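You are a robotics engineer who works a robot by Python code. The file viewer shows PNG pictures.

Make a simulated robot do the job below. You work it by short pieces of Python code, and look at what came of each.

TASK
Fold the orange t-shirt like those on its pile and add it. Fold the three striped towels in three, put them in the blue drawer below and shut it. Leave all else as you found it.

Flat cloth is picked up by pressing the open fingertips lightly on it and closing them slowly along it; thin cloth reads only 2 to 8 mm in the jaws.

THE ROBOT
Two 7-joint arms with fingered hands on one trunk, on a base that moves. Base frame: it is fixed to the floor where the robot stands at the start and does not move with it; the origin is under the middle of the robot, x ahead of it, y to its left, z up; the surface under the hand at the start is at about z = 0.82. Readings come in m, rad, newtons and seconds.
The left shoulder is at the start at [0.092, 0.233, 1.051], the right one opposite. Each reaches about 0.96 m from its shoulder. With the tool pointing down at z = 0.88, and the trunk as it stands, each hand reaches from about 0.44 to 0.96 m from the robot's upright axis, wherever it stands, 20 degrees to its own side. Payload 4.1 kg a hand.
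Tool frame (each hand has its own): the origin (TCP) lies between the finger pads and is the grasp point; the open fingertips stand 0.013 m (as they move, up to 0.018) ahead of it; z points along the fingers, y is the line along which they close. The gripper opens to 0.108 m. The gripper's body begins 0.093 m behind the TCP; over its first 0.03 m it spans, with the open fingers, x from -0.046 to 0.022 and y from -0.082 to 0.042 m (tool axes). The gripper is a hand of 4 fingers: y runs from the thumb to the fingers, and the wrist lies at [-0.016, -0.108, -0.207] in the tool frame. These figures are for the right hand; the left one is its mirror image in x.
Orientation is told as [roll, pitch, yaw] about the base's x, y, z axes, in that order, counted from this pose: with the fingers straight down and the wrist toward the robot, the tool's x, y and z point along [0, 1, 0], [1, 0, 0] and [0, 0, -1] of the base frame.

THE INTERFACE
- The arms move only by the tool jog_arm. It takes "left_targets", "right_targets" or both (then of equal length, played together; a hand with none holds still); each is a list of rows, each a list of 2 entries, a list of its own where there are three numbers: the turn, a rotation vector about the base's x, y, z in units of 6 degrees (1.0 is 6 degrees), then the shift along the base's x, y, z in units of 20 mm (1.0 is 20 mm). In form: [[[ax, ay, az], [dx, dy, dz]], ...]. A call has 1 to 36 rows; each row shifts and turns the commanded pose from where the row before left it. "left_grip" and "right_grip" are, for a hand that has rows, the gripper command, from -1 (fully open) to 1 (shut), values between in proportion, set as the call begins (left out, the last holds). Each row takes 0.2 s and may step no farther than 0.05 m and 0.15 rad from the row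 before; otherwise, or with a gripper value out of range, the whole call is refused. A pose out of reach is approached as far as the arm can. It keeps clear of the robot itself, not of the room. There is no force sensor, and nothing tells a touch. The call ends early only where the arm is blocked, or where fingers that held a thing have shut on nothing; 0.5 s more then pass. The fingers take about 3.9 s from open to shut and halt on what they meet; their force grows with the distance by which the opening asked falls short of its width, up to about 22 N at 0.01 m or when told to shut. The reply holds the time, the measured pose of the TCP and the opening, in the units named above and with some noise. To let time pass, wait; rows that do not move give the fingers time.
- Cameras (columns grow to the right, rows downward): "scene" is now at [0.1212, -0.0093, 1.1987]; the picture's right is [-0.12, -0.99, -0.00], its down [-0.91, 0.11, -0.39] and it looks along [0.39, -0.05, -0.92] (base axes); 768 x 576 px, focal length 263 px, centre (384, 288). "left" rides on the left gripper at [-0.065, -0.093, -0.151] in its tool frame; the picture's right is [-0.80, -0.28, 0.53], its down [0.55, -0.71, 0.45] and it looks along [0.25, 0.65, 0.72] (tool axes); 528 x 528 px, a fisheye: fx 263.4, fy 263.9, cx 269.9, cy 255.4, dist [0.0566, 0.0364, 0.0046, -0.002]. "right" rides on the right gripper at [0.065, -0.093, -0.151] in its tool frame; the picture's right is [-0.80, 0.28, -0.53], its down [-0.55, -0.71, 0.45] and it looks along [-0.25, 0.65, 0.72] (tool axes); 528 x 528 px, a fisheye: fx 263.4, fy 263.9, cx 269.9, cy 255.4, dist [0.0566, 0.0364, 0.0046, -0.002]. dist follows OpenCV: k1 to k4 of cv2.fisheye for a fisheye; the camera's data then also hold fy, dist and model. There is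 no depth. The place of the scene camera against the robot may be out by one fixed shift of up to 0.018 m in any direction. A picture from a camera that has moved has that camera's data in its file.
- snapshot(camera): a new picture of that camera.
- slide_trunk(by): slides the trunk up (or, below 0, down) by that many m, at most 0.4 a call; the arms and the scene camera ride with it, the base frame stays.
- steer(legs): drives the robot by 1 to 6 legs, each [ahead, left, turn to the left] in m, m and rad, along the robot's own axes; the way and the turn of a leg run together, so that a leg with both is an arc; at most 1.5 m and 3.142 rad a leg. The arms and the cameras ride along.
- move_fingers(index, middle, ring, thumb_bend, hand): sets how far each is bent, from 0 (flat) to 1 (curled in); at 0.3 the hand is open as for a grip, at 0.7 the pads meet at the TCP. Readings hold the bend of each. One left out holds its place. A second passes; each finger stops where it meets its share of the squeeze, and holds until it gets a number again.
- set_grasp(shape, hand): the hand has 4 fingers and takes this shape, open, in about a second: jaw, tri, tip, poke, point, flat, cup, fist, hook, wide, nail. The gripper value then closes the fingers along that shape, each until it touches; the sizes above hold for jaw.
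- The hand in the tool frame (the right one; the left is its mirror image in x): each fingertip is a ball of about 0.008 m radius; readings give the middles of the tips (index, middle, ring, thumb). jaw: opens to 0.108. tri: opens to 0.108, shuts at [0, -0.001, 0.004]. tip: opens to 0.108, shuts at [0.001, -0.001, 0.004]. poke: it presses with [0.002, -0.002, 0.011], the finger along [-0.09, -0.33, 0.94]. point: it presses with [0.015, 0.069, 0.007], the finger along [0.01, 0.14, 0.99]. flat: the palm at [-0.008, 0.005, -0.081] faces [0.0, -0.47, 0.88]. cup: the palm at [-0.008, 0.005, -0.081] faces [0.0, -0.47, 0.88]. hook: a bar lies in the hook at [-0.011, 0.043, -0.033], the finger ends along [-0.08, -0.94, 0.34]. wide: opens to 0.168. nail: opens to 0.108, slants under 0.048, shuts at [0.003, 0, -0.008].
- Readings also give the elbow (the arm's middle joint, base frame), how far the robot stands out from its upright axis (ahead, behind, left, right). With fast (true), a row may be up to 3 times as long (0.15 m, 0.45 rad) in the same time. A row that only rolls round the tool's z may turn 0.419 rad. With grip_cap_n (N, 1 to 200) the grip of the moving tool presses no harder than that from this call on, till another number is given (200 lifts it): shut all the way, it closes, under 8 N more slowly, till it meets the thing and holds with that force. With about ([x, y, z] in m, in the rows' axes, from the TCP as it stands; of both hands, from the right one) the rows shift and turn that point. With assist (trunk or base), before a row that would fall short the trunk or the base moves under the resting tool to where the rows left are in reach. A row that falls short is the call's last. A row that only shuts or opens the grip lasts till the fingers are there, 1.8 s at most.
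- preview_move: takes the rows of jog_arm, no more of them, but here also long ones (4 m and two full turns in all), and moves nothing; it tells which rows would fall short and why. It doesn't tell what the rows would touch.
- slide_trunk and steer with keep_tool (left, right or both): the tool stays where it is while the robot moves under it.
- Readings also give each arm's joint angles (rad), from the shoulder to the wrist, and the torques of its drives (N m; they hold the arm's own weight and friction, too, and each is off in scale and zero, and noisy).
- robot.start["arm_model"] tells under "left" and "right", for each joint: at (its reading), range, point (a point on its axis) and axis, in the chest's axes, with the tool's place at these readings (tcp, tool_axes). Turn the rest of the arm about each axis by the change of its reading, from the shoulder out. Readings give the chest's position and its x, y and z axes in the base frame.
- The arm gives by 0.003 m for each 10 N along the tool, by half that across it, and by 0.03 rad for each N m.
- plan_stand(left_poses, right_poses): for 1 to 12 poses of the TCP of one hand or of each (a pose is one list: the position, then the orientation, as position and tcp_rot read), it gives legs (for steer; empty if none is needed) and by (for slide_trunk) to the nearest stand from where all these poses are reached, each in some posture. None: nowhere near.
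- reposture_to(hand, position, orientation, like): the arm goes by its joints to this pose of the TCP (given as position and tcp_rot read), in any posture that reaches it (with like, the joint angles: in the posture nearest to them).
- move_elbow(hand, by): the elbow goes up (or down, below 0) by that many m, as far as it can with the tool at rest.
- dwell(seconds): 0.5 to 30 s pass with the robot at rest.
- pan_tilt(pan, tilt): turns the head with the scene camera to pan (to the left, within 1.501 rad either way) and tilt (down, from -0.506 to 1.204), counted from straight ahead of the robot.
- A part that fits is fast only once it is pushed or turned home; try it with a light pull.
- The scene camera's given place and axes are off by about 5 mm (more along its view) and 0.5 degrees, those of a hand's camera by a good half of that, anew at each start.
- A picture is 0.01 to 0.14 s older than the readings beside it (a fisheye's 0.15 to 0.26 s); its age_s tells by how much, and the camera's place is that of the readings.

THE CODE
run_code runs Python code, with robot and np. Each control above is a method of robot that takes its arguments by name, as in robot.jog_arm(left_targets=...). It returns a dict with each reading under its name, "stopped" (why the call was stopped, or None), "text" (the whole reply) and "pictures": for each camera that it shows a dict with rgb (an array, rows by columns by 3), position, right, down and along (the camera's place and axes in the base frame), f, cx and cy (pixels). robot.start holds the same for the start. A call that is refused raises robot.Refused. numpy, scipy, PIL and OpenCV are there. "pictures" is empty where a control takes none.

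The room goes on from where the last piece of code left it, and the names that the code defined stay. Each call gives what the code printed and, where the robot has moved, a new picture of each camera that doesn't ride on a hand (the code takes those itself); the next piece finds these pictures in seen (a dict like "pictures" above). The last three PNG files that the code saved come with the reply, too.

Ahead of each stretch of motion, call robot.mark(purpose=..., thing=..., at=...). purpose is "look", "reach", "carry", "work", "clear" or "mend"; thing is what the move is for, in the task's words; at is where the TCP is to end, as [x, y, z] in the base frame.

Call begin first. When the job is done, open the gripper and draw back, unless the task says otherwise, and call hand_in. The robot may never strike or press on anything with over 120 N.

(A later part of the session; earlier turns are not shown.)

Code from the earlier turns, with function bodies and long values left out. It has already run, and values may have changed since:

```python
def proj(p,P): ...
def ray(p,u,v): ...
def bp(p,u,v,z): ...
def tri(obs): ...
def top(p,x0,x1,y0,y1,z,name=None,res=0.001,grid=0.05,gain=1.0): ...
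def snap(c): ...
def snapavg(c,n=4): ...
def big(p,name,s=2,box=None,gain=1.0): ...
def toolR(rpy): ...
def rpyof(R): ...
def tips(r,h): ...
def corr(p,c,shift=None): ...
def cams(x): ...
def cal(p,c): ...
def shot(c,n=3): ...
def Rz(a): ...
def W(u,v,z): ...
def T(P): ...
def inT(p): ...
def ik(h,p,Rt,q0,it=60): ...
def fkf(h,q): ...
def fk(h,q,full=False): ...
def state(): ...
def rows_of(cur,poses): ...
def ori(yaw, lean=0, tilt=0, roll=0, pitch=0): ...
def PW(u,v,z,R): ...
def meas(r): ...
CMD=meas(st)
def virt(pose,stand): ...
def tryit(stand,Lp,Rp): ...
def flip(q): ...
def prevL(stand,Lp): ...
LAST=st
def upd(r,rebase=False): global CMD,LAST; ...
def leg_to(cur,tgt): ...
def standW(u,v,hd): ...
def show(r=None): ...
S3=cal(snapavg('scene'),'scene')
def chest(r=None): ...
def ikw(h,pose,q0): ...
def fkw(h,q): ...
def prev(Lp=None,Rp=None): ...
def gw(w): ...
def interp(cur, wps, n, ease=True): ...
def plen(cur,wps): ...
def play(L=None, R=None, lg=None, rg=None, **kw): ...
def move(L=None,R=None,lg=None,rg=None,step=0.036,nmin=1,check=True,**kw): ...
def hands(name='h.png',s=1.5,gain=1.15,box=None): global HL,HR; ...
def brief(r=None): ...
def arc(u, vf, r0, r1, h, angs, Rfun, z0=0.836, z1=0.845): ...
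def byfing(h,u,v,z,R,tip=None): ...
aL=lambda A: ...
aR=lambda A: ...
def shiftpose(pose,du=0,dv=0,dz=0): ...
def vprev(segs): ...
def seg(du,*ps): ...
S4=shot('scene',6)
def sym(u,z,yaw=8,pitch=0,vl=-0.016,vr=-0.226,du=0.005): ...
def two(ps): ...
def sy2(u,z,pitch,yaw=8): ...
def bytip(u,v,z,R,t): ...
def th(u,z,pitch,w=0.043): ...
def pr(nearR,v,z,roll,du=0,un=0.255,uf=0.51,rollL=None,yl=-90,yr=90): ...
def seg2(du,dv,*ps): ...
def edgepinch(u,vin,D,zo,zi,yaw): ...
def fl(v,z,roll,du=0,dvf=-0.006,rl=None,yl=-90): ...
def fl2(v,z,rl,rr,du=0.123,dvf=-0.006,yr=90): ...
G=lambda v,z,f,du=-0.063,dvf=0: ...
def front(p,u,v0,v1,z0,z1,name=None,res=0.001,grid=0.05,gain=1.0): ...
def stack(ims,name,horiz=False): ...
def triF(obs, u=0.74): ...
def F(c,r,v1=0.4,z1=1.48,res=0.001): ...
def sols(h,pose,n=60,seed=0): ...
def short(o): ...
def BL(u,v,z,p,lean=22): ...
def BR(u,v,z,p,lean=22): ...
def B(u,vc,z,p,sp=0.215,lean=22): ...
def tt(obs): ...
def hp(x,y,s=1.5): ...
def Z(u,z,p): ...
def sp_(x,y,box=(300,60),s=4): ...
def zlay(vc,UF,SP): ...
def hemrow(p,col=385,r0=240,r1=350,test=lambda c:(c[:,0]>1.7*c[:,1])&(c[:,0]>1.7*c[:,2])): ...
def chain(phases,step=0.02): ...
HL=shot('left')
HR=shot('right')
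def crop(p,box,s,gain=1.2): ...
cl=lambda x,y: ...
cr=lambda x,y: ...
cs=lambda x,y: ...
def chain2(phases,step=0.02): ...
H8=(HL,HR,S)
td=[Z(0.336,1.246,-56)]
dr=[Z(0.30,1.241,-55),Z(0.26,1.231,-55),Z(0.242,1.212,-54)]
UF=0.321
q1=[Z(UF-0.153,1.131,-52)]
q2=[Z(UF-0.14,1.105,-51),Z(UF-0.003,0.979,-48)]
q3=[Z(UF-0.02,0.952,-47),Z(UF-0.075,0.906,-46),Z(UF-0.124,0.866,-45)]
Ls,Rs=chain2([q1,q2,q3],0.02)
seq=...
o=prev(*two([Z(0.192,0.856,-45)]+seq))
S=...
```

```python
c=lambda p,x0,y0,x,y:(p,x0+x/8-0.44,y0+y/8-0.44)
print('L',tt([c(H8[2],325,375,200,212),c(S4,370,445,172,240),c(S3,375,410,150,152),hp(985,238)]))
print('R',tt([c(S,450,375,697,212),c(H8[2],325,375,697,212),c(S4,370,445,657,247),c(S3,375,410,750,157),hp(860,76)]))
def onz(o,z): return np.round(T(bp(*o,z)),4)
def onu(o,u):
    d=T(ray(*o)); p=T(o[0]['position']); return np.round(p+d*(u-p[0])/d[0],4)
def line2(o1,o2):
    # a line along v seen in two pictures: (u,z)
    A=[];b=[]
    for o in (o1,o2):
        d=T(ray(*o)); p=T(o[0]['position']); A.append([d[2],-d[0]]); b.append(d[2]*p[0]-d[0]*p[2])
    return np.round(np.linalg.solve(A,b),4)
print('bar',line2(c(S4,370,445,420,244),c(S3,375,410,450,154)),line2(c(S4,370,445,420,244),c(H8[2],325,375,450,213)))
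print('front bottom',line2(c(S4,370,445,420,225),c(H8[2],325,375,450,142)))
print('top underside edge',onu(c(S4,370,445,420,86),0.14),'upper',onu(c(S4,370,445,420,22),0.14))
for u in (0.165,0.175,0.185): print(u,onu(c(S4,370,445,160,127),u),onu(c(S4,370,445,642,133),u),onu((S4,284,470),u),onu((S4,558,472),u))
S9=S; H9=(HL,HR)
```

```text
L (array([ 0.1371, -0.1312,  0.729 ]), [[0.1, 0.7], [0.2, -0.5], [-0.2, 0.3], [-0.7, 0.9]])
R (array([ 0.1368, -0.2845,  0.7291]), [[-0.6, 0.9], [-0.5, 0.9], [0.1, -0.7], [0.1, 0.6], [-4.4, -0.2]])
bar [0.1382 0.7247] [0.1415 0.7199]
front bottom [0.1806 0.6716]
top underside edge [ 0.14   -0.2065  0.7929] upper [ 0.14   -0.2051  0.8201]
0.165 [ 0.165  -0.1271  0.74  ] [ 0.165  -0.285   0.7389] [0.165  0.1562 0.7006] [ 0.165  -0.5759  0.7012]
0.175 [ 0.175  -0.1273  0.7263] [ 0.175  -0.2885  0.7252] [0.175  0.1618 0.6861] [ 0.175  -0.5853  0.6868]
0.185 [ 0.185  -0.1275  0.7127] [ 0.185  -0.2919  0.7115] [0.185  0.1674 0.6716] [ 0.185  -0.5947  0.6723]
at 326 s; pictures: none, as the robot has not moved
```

```python
print('caster',onz(hp(226,68),0.0),onz(hp(60,48),0.05),'right cam box',onz(hp(1452,322),0.05),onz(hp(1584,335),0.05))
big(HL,'a.png',4,(0,0,264,140),1.3); big(HR,'b.png',4,(330,0,528,280),1.6)
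b=T([*LAST['robot x, y, heading'][:2],0]); print(b)
for u0 in (-0.52,-0.60):
  for p in (-90,-75):
    du,dv=u0-b[0],-0.10-b[1]
    Rw=[BR(-0.1,-0.208,0.85,-60,15),BR(0.06,-0.208,0.735,p,5),BR(0.153,-0.208,0.727,p,0),BR(0.0,-0.208,0.727,p,0),BR(-0.15,-0.208,0.727,p,0),BR(-0.22,-0.208,0.727,p,0),BR(-0.28,-0.208,0.727,p,0)]
    print(u0,p,short(prev(None,[shiftpose(x,-du,-dv) for x in Rw])))
```

```text
caster [-1.3494  0.1997  0.    ] [-3.108 -0.161  0.05 ] right cam box [-1.2997  1.2727  0.05  ] [-3.8692  3.4486  0.05  ]
[-0.2291  0.0883  0.    ]
-0.52 -90 right hand would fall short: row 7 (row 7: joint 6, 7 at its end (1 is at the shoulder); short by 0.058 m and 0.0 rad; another posture of the arm reac
-0.52 -75 every row is in reach
-0.6 -90 every row is in reach
-0.6 -75 every row is in reach
at 326 s; pictures: scene, a.png, b.png
```

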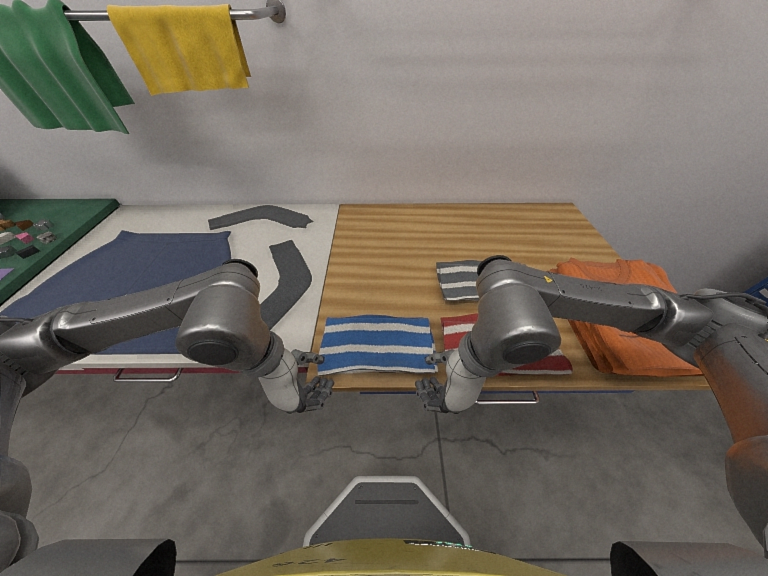

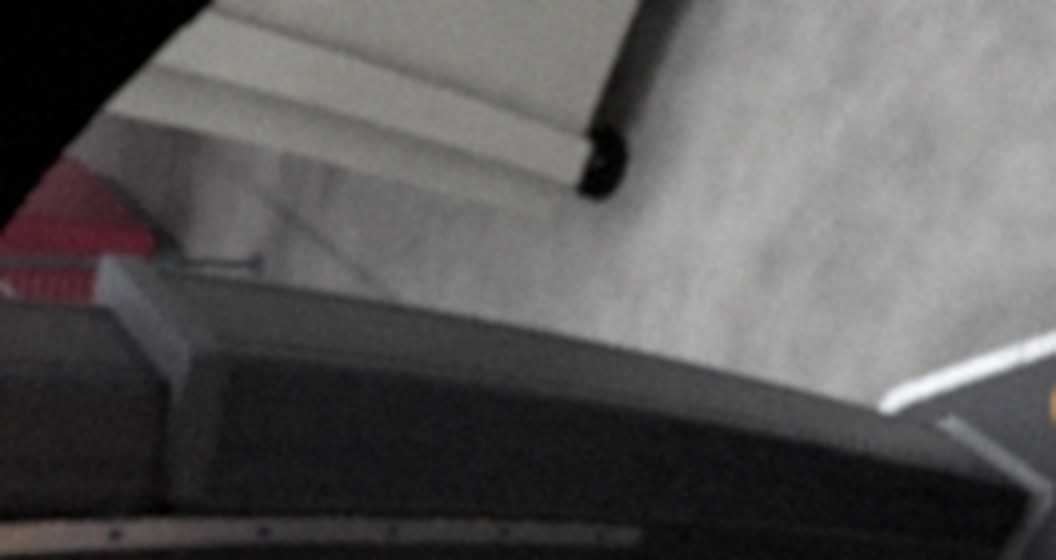

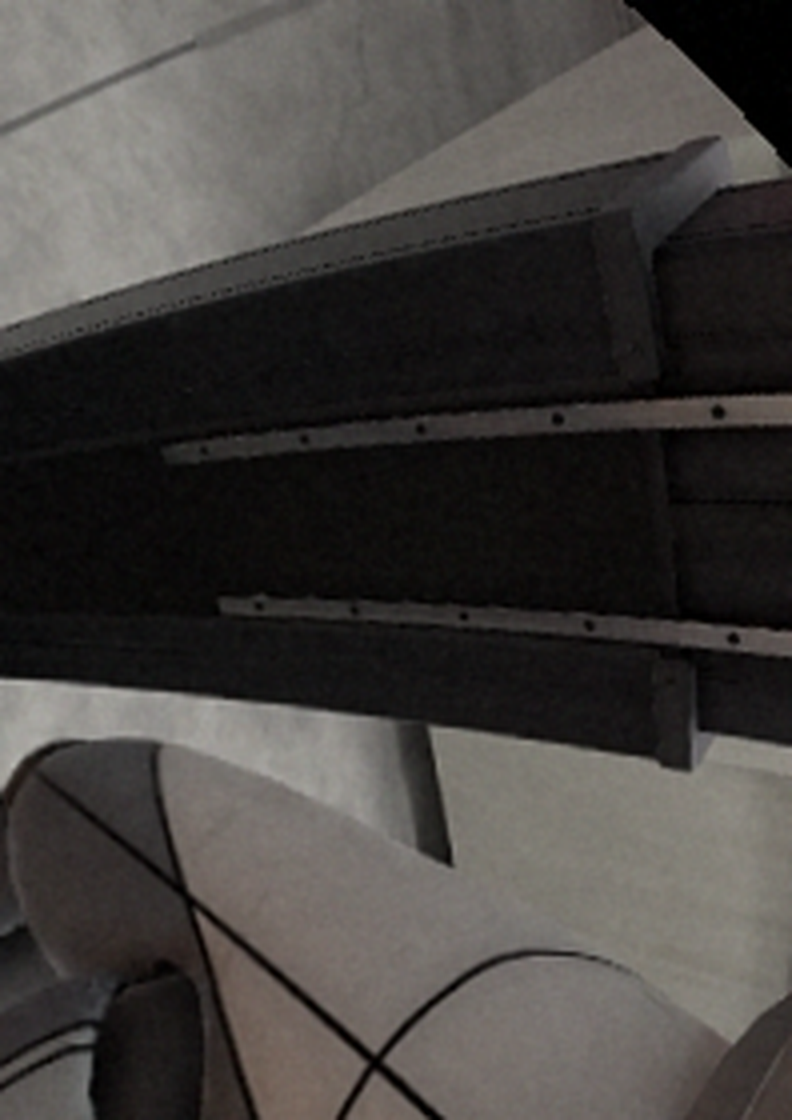

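```python
robot.mark(purpose='reach',thing='blue drawer',at=[float(x) for x in W(0.153,-0.208,0.727)])
leg=leg_to(np.array(LAST['robot x, y, heading']),standW(-0.56,-0.10,0))
r=upd(robot.steer(legs=[leg]),rebase=True); show()
S=shot('scene',3); big(S,'a.png',3.2,(270,200,600,380),1.3)
```

```text
t 328.5 base [-0.564 -0.097] -0.4 chest z 1.2104
left tcp [-0.1977  0.0368  0.9157] cmd [-0.1977  0.0368  0.9157] rpy [  24.    39.2 -179.7] w 0.024 bend [0.61, 0.61, 0.61, 0.61]
   tips [[-0.2081, 0.0417, 0.8972], [-0.2135, 0.0262, 0.9033], [-0.219, 0.0107, 0.9105], [-0.1801, 0.0351, 0.9272]] 
   q [0.712, 1.042, -0.846, 2.428, -1.827, 1.422, 1.134] tau [14.41, 11.62, 3.38, 2.92, 0.9, -0.4, -0.3]
right tcp [-0.1986 -0.182   0.9167] cmd [-0.1986 -0.182   0.9167] rpy [ -24.1   39.  -179.9] w 0.0252 bend [0.61, 0.61, 0.61, 0.61]
   tips [[-0.2102, -0.1871, 0.8983], [-0.2147, -0.1715, 0.9047], [-0.2217, -0.1565, 0.9133], [-0.1811, -0.1802, 0.9283]] 
   q [0.859, 0.888, -0.976, 2.396, -1.869, 1.443, 1.281] tau [17.15, 6.69, 7.27, 3.35, 1.15, -0.23, -0.01]
at 329 s; pictures: scene, a.png
```

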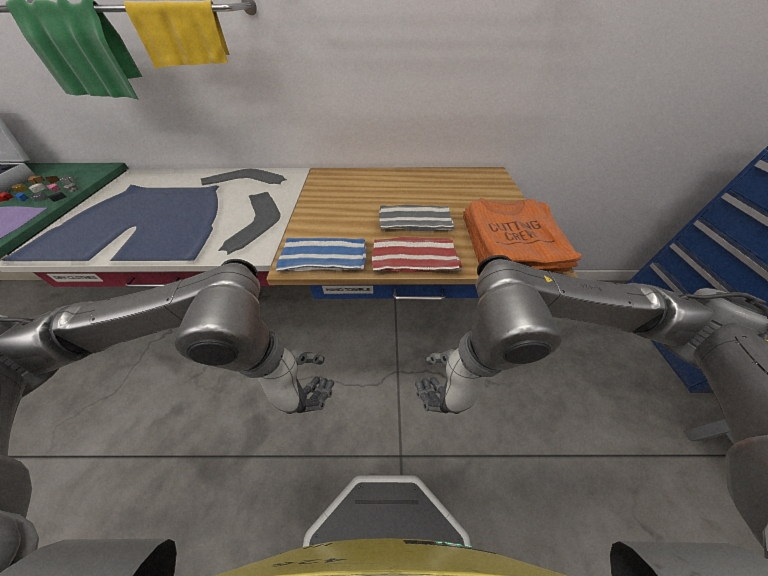

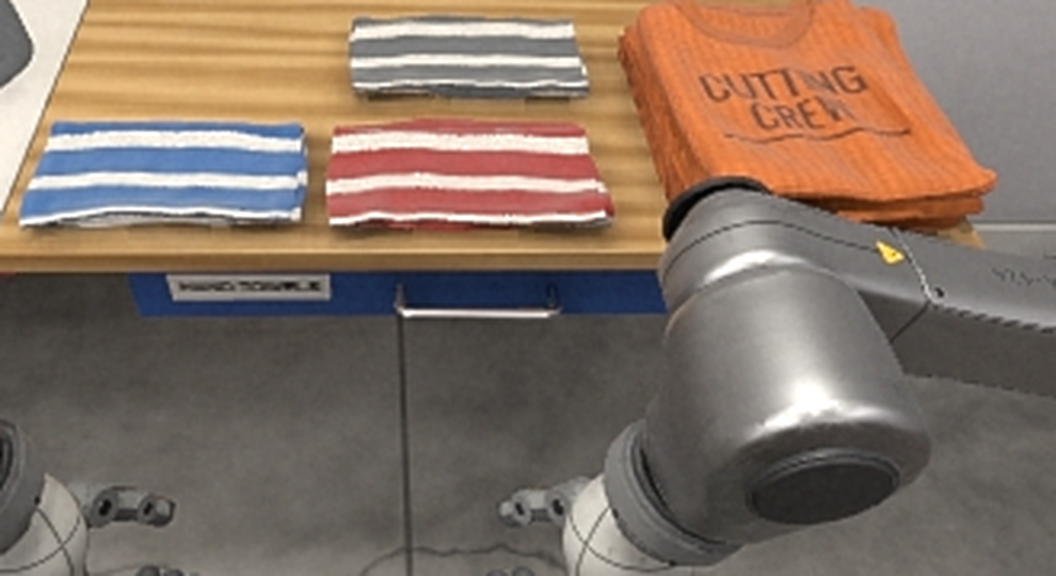

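```python
Rw=[BR(-0.10,-0.20,0.83,-58,14),BR(0.02,-0.208,0.745,-80,3),BR(0.095,-0.208,0.73,-85,0)]
Lw=[BL(-0.05,0.13,0.92,-40,20),BL(0.09,0.205,0.91,-38,14)]
robot.mark(purpose='reach',thing='blue drawer',at=[float(x) for x in Rw[-1][0]])
r=move(Lw,Rw,lg=gw(0.045),rg=gw(0.035),step=0.034); show()
S=shot('scene',3); hands(); big(S,'a.png',5,(350,240,520,350),1.3)
```

```text
t 331.9 base [-0.564 -0.097] -0.4 chest z 1.2104
left tcp [0.0906 0.2062 0.9094] cmd [0.09  0.205 0.91 ] rpy [ 14.   38.  179.8] w 0.042 bend [0.53, 0.53, 0.53, 0.54]
   tips [[0.0707, 0.2126, 0.8862], [0.0684, 0.1951, 0.8894], [0.0624, 0.1787, 0.8946], [0.1161, 0.2031, 0.9265]] 
   q [0.895, 1.059, -0.826, 1.445, -1.639, 1.491, 0.332] tau [22.35, 17.26, 5.57, 2.9, 0.91, -0.12, -0.17]
right tcp [ 0.0956 -0.2072  0.7288] cmd [ 0.095 -0.208  0.73 ] rpy [   1.4   84.7 -178.6] w 0.0343 bend [0.57, 0.57, 0.58, 0.57]
   tips [[0.0969, -0.2159, 0.7035], [0.0985, -0.1975, 0.7033], [0.0931, -0.179, 0.7032], [0.1014, -0.205, 0.754]] 
   q [1.288, 0.463, -1.96, 1.58, -2.859, 1.087, 2.121] tau [24.76, 6.44, 6.41, 1.69, -0.22, 0.7, 0.03]
at 332 s; pictures: scene, h.png, a.png
```

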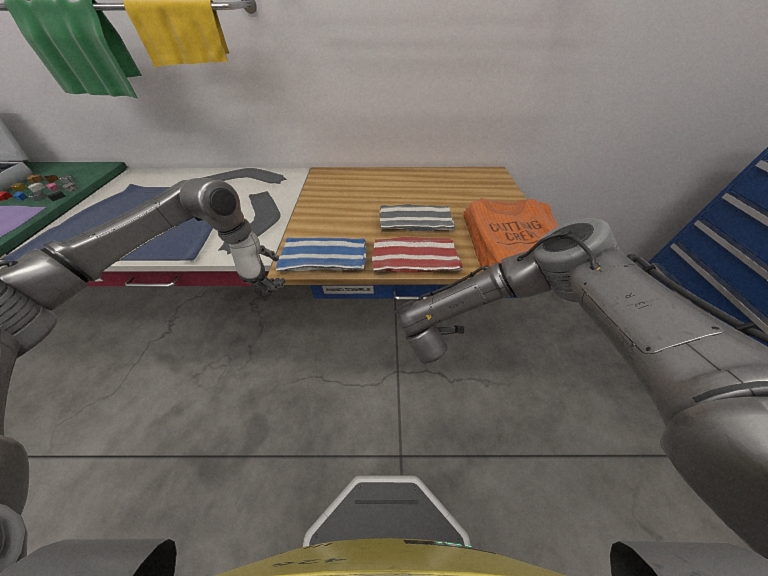

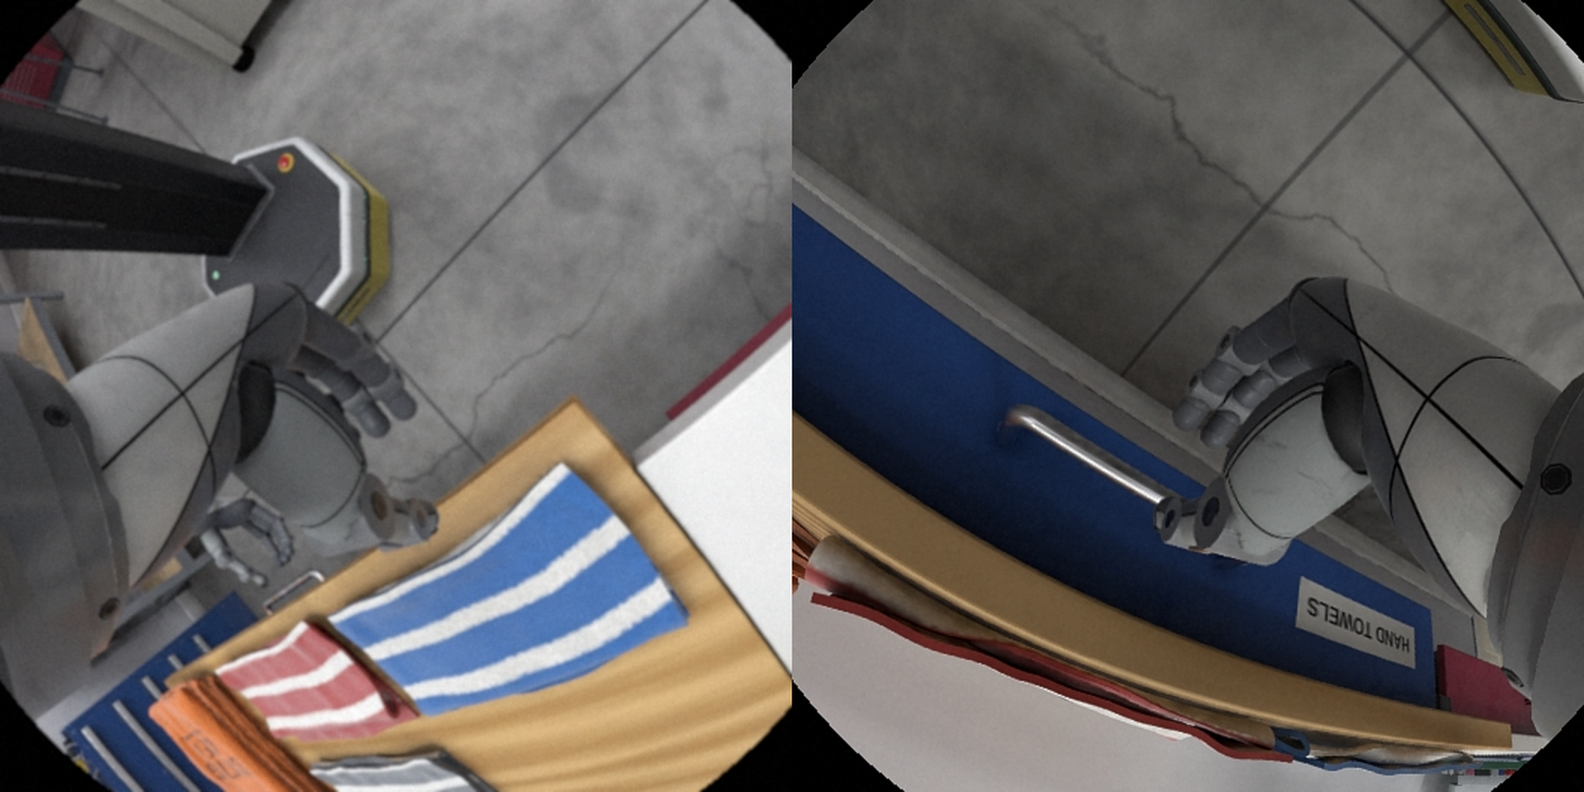

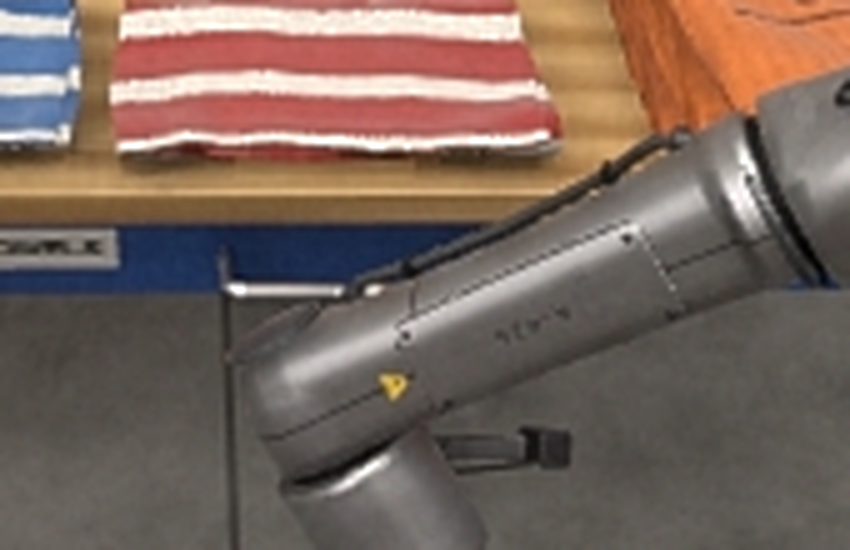

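```python
o1=hp(1090,456); o2=(H9[1],930/1.5-528-0.17,152/1.5-0.17)
print('bar',line2(o1,o2),line2(o1,c(S3,375,410,450,154)),line2(o1,c(H8[2],325,375,450,213)))
print('front bottom',line2(hp(1100,425),c(H8[2],325,375,450,142)))
print('right mount',onu(hp(1003,428),0.18),'corner',onu(hp(1020,413),0.138))
print('label',tt([hp(1298,578),(S,350+120/5-0.4,240+268/5-0.4)]))
for p in (-85,-75):
  for ln in (0,10):
    print(p,ln,short(prev(None,[BR(u,-0.208,0.727,p,ln) for u in (0.125,0.153,0.1,0.0,-0.1,-0.15,-0.2,-0.25,-0.3)])))
big(HR,'a.png',3.5,(0,200,330,528),1.8)
```

```text
bar [0.1276 0.73  ] [0.1383 0.7238] [0.1407 0.7225]
front bottom [0.1791 0.6759]
right mount [ 0.18   -0.2917  0.716 ] corner [ 0.138  -0.2848  0.7248]
label (array([ 0.175 , -0.0538,  0.7098]), [[-0.8, 0.5], [-0.1, 0.3]])
-85 0 right hand would fall short: row 9 (row 9: joint 6, 7 at its end (1 is at the shoulder); short by 0.007 m and 0.0 rad; another posture of the arm reac
-85 10 right hand would fall short: row 1, 2, 3, 4, 5, 9 (row 1: joint 5 at its end (1 is at the shoulder); short by 0.01 m and 0.052 rad; another posture of
-75 0 every row is in reach
-75 10 right hand would fall short: row 5 (row 5: joint 5 at its end (1 is at the shoulder); short by 0.086 m and 0.0 rad; another posture of the arm reaches
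at 332 s; pictures: scene, a.png
```

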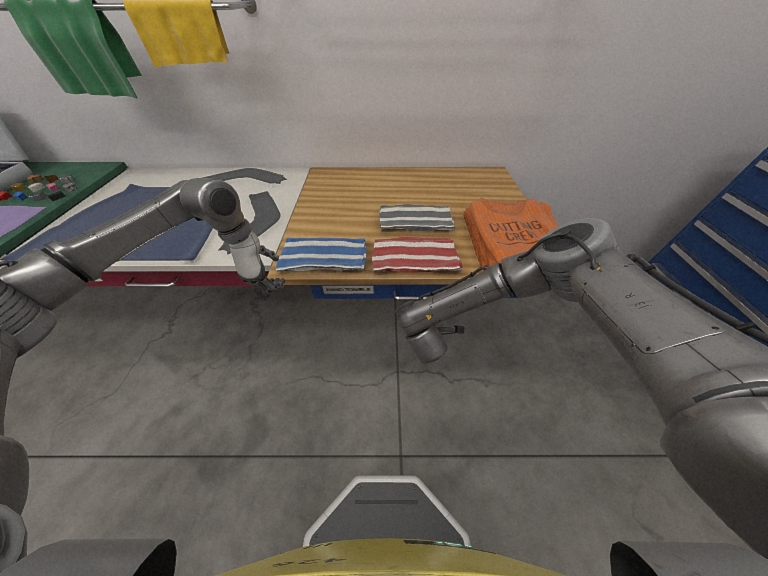

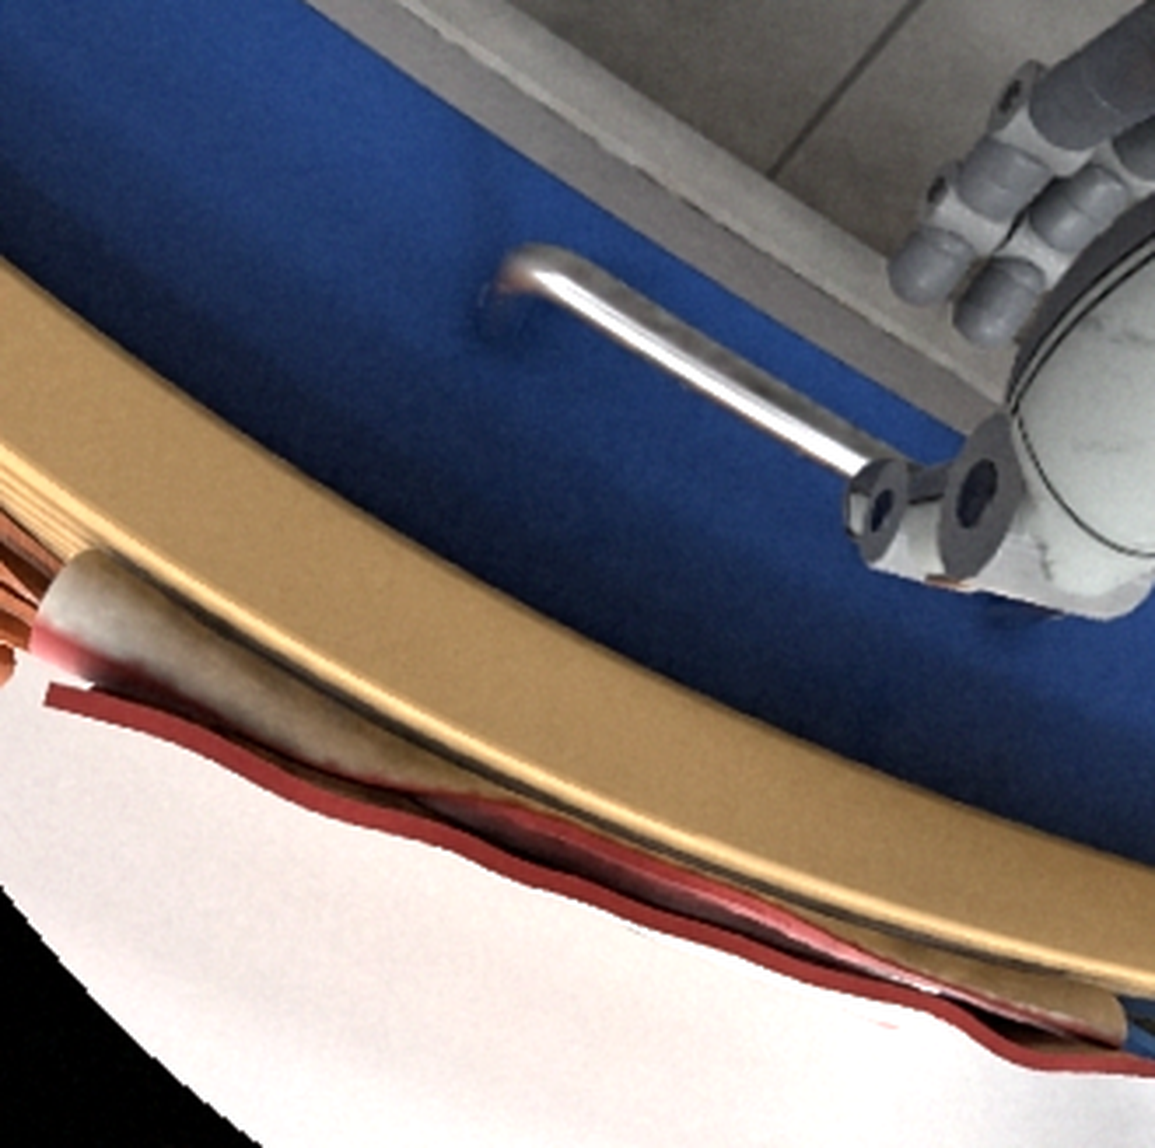

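```python
PH=-76
g=BR(0.150,-0.212,0.7225,PH,0)
robot.mark(purpose='reach',thing='blue drawer',at=[float(x) for x in g[0]])
r=move(None,[BR(0.122,-0.211,0.729,PH-2,0),g],step=0.014)
r=play(None,[g],rg=1); show()
hands()
```

```text
t 335.2 base [-0.564 -0.097] -0.4 chest z 1.2096
left tcp [0.0906 0.2062 0.9094] cmd [0.09  0.205 0.91 ] rpy [ 14.   38.  179.8] w 0.042 bend [0.53, 0.53, 0.53, 0.54]
   tips [[0.0707, 0.2126, 0.8862], [0.0684, 0.1951, 0.8894], [0.0624, 0.1787, 0.8946], [0.1161, 0.2031, 0.9265]] 
   q [0.895, 1.061, -0.826, 1.445, -1.639, 1.492, 0.333] tau [22.36, 15.87, 5.82, 2.35, 0.88, -0.03, -0.22]
right tcp [ 0.1526 -0.211   0.7227] cmd [ 0.15   -0.212   0.7225] rpy [  0.   76.1 179.9] w 0.0019 bend [0.71, 0.72, 0.71, 0.68]
   tips [[0.1547, -0.2193, 0.7187], [0.1542, -0.2006, 0.7213], [0.1529, -0.1829, 0.7214], [0.1552, -0.2132, 0.7278]] 
   q [1.351, 0.45, -1.969, 1.328, -2.538, 0.791, 1.878] tau [22.97, 5.91, 4.65, 1.54, 0.91, 0.18, 0.05]
at 335 s; pictures: scene, h.png
```

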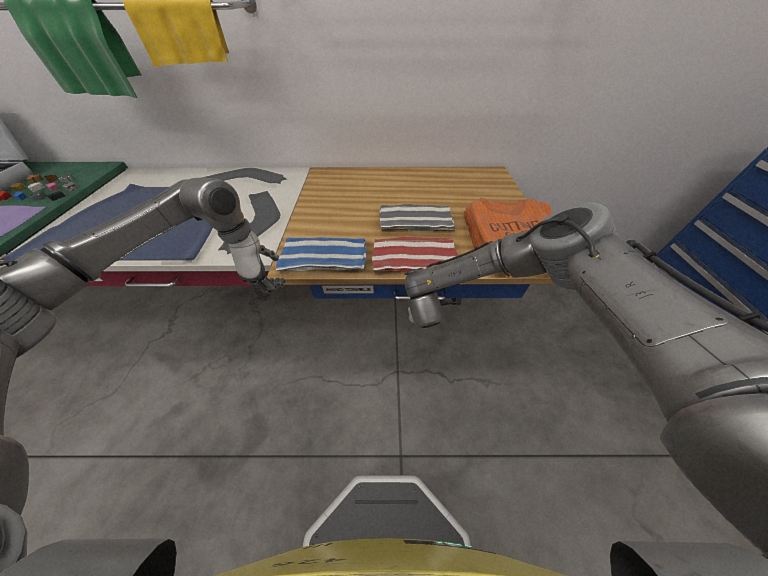

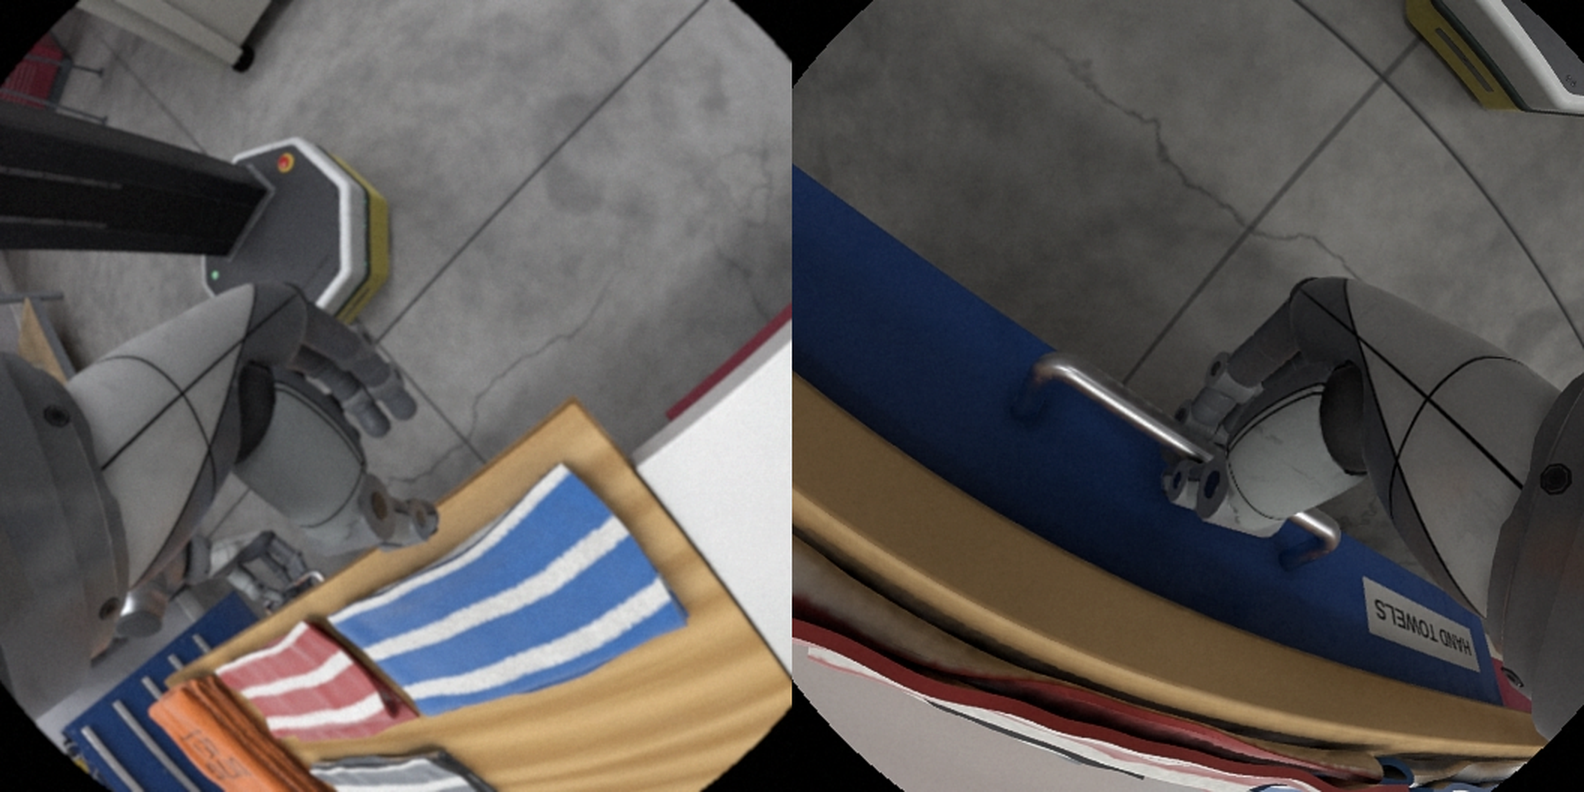

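```python
def pullto(u,step=0.02):
    r=move(None,[BR(u,-0.212,0.7225,PH,0)],step=step)
    print(T(r['right_position']),'cmd',T(CMD['right'][0]),'w',r['right_width'],'tau',r['right_joint torques'],'bend',r['right_bend'])
    return r
robot.mark(purpose='work',thing='blue drawer',at=[float(x) for x in W(-0.17,-0.212,0.7225)])
r=pullto(-0.05,0.018)
S=shot('scene',2); hands()
```

```text
[-0.0486 -0.2116  0.7223] cmd [-0.05   -0.212   0.7225] w 0.0029 tau [20.15, 4.13, 5.24, 4.46, 0.27, 0.47, 0.02] bend [0.71, 0.72, 0.72, 0.66]
at 338 s; pictures: scene, h.png
```

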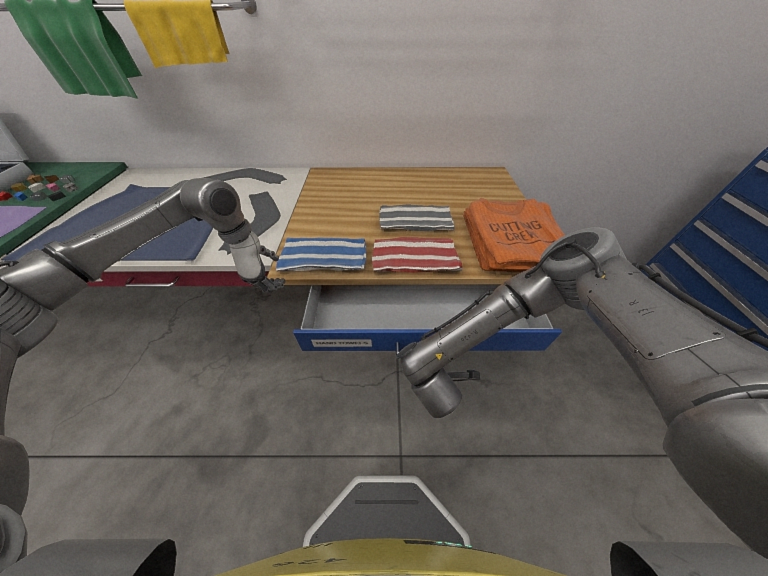

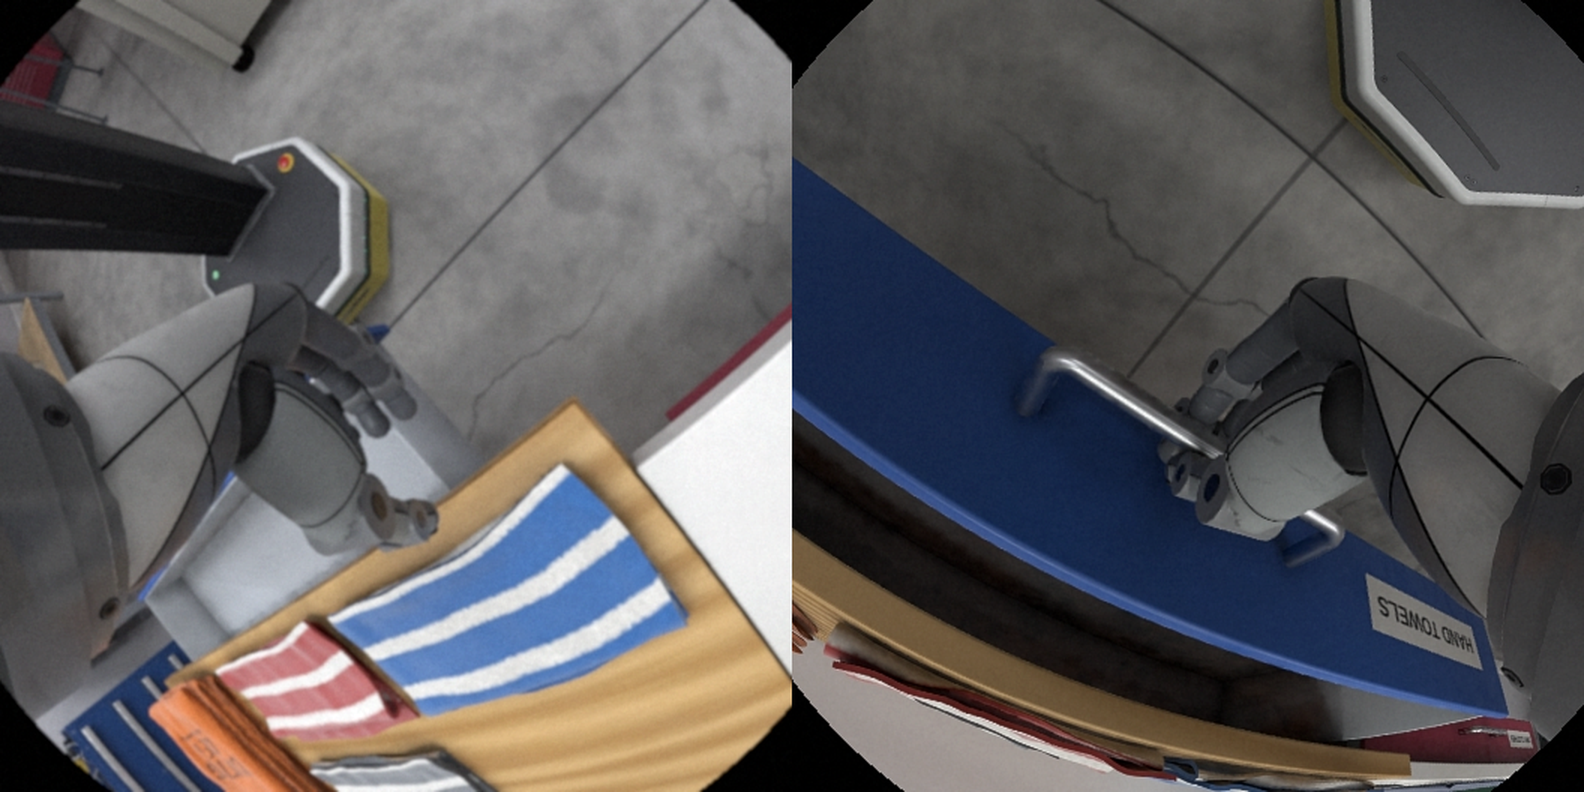

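```python
big(HR,'a.png',4,(200,400,500,528),3.5)
def onv(o,v):
    d=T(ray(*o)); p=T(o[0]['position']); return np.round(p+d*(v-p[1])/d[1],4)
for v in (0.12,0.14): print(onv(hp(1226,682),v),onv(hp(1228,715),v))
big(S,'b.png',4,(280,260,580,370),1.3)
```

```text
[0.3313 0.12   0.692 ] [0.3188 0.12   0.7403]
[0.3569 0.14   0.6843] [0.3437 0.14   0.7352]
at 338 s; pictures: a.png, b.png
```

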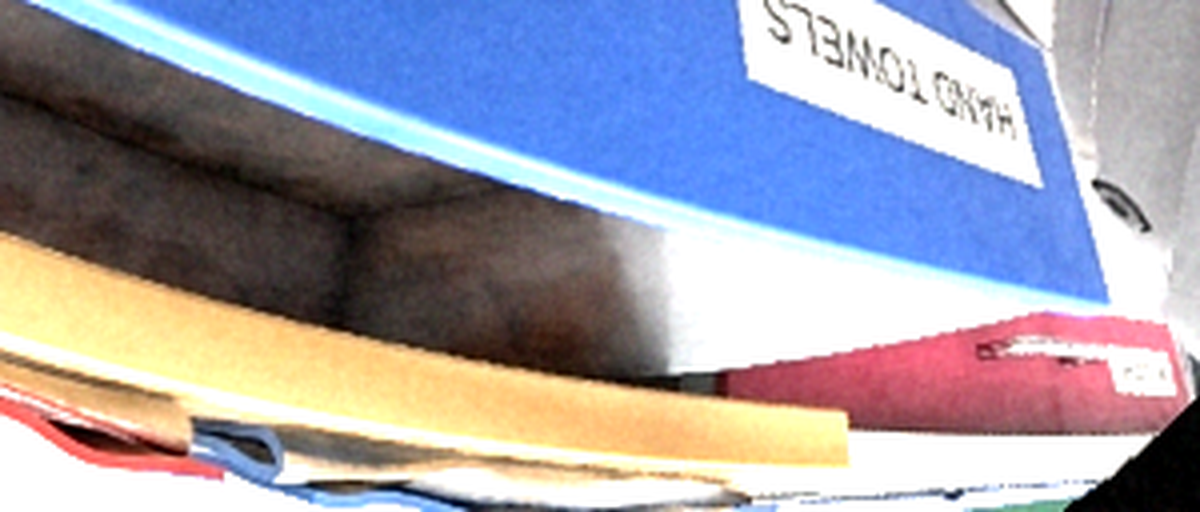

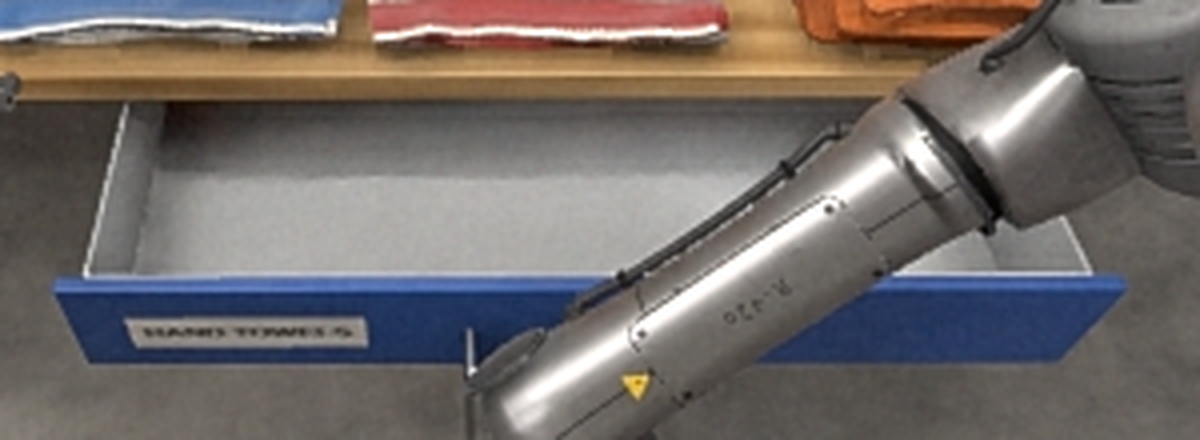

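```python
for u in (-0.095,-0.112,-0.129,-0.146,-0.163,-0.18):
    r=pullto(u,0.012)
    lag=T(r['right_position'])[0]-u
    if lag>0.0042 or r['right_width']>0.0065 or r.get('stopped'): break
S=shot('scene',2); hands()
```

```text
[-0.0932 -0.2115  0.7231] cmd [-0.095  -0.212   0.7225] w 0.0043 tau [16.9, 3.36, 4.3, 4.7, 0.83, 0.21, 0.08] bend [0.72, 0.72, 0.72, 0.66]
[-0.1106 -0.212   0.7227] cmd [-0.112  -0.212   0.7225] w 0.0038 tau [17.45, 3.05, 4.23, 5.61, 0.98, 0.15, 0.04] bend [0.72, 0.72, 0.72, 0.65]
[-0.1276 -0.2118  0.7226] cmd [-0.129  -0.212   0.7225] w 0.0043 tau [16.55, 2.89, 3.84, 5.34, 0.94, -0.07, -0.03] bend [0.72, 0.73, 0.72, 0.65]
[-0.1448 -0.2116  0.7226] cmd [-0.146  -0.212   0.7225] w 0.0055 tau [16.0, 2.43, 3.87, 5.7, 1.03, 0.2, 0.0] bend [0.72, 0.73, 0.72, 0.64]
[-0.1623 -0.2114  0.7232] cmd [-0.163  -0.212   0.7225] w 0.0043 tau [14.98, 2.5, 3.83, 5.81, 1.12, 0.02, 0.09] bend [0.72, 0.72, 0.72, 0.65]
[-0.1794 -0.2113  0.7222] cmd [-0.18   -0.212   0.7225] w 0.0046 tau [15.14, 1.83, 3.58, 5.51, 1.14, -0.04, 0.15] bend [0.72, 0.73, 0.72, 0.65]
at 344 s; pictures: scene, h.png
```

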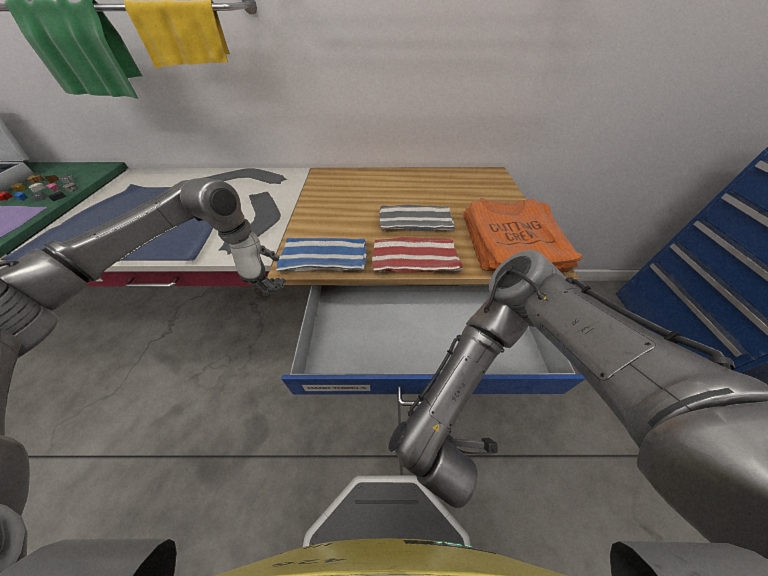

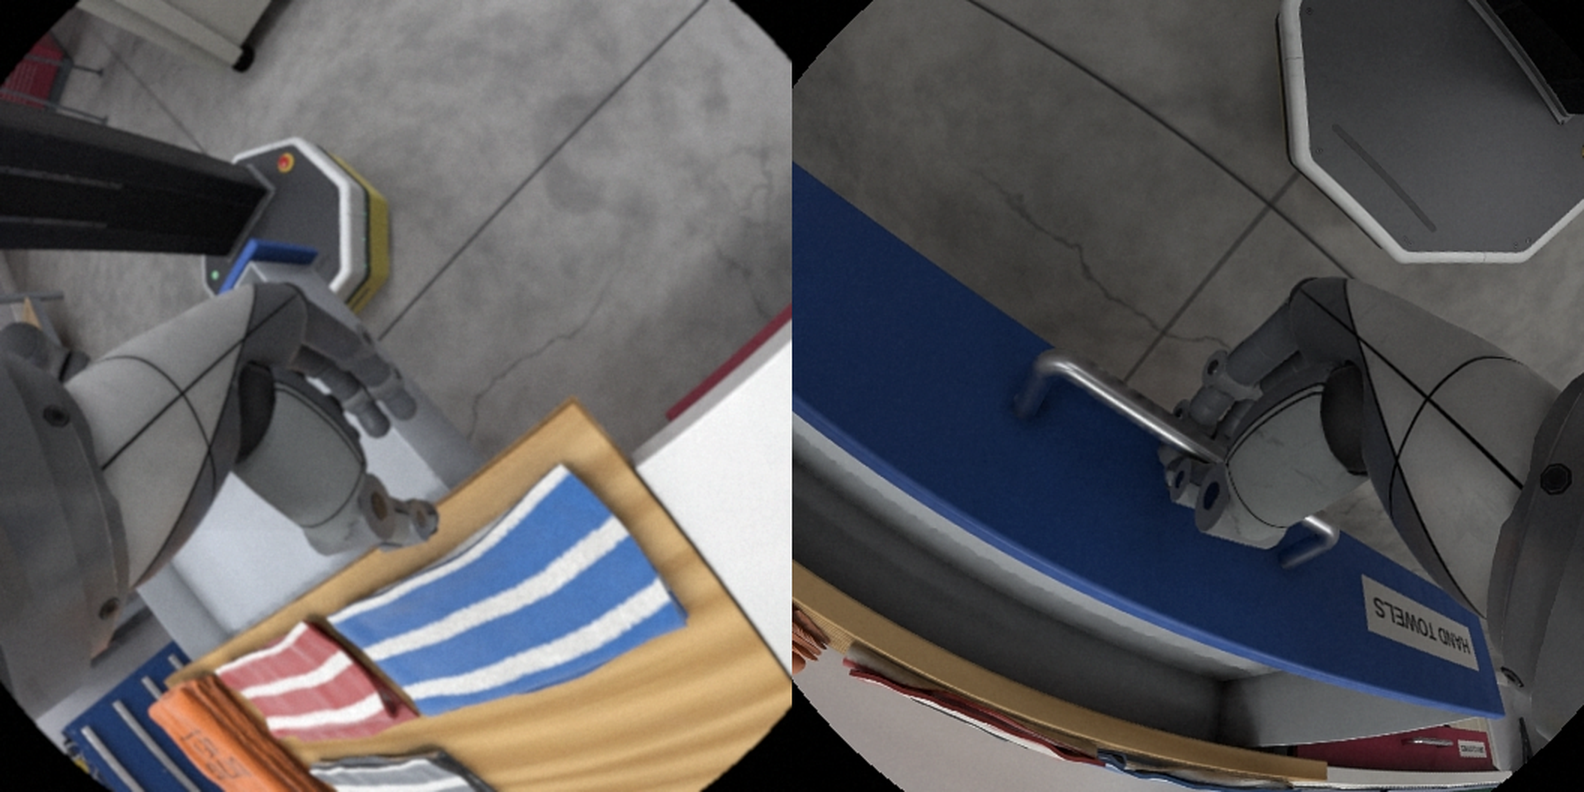

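```python
big(HR,'a.png',4,(200,400,500,528),2.5); big(S,'b.png',5,(270,270,470,410),1.3); big(HL,'c.png',4,(60,130,330,450),1.2)
```

```text
at 344 s; pictures: a.png, b.png, c.png
```

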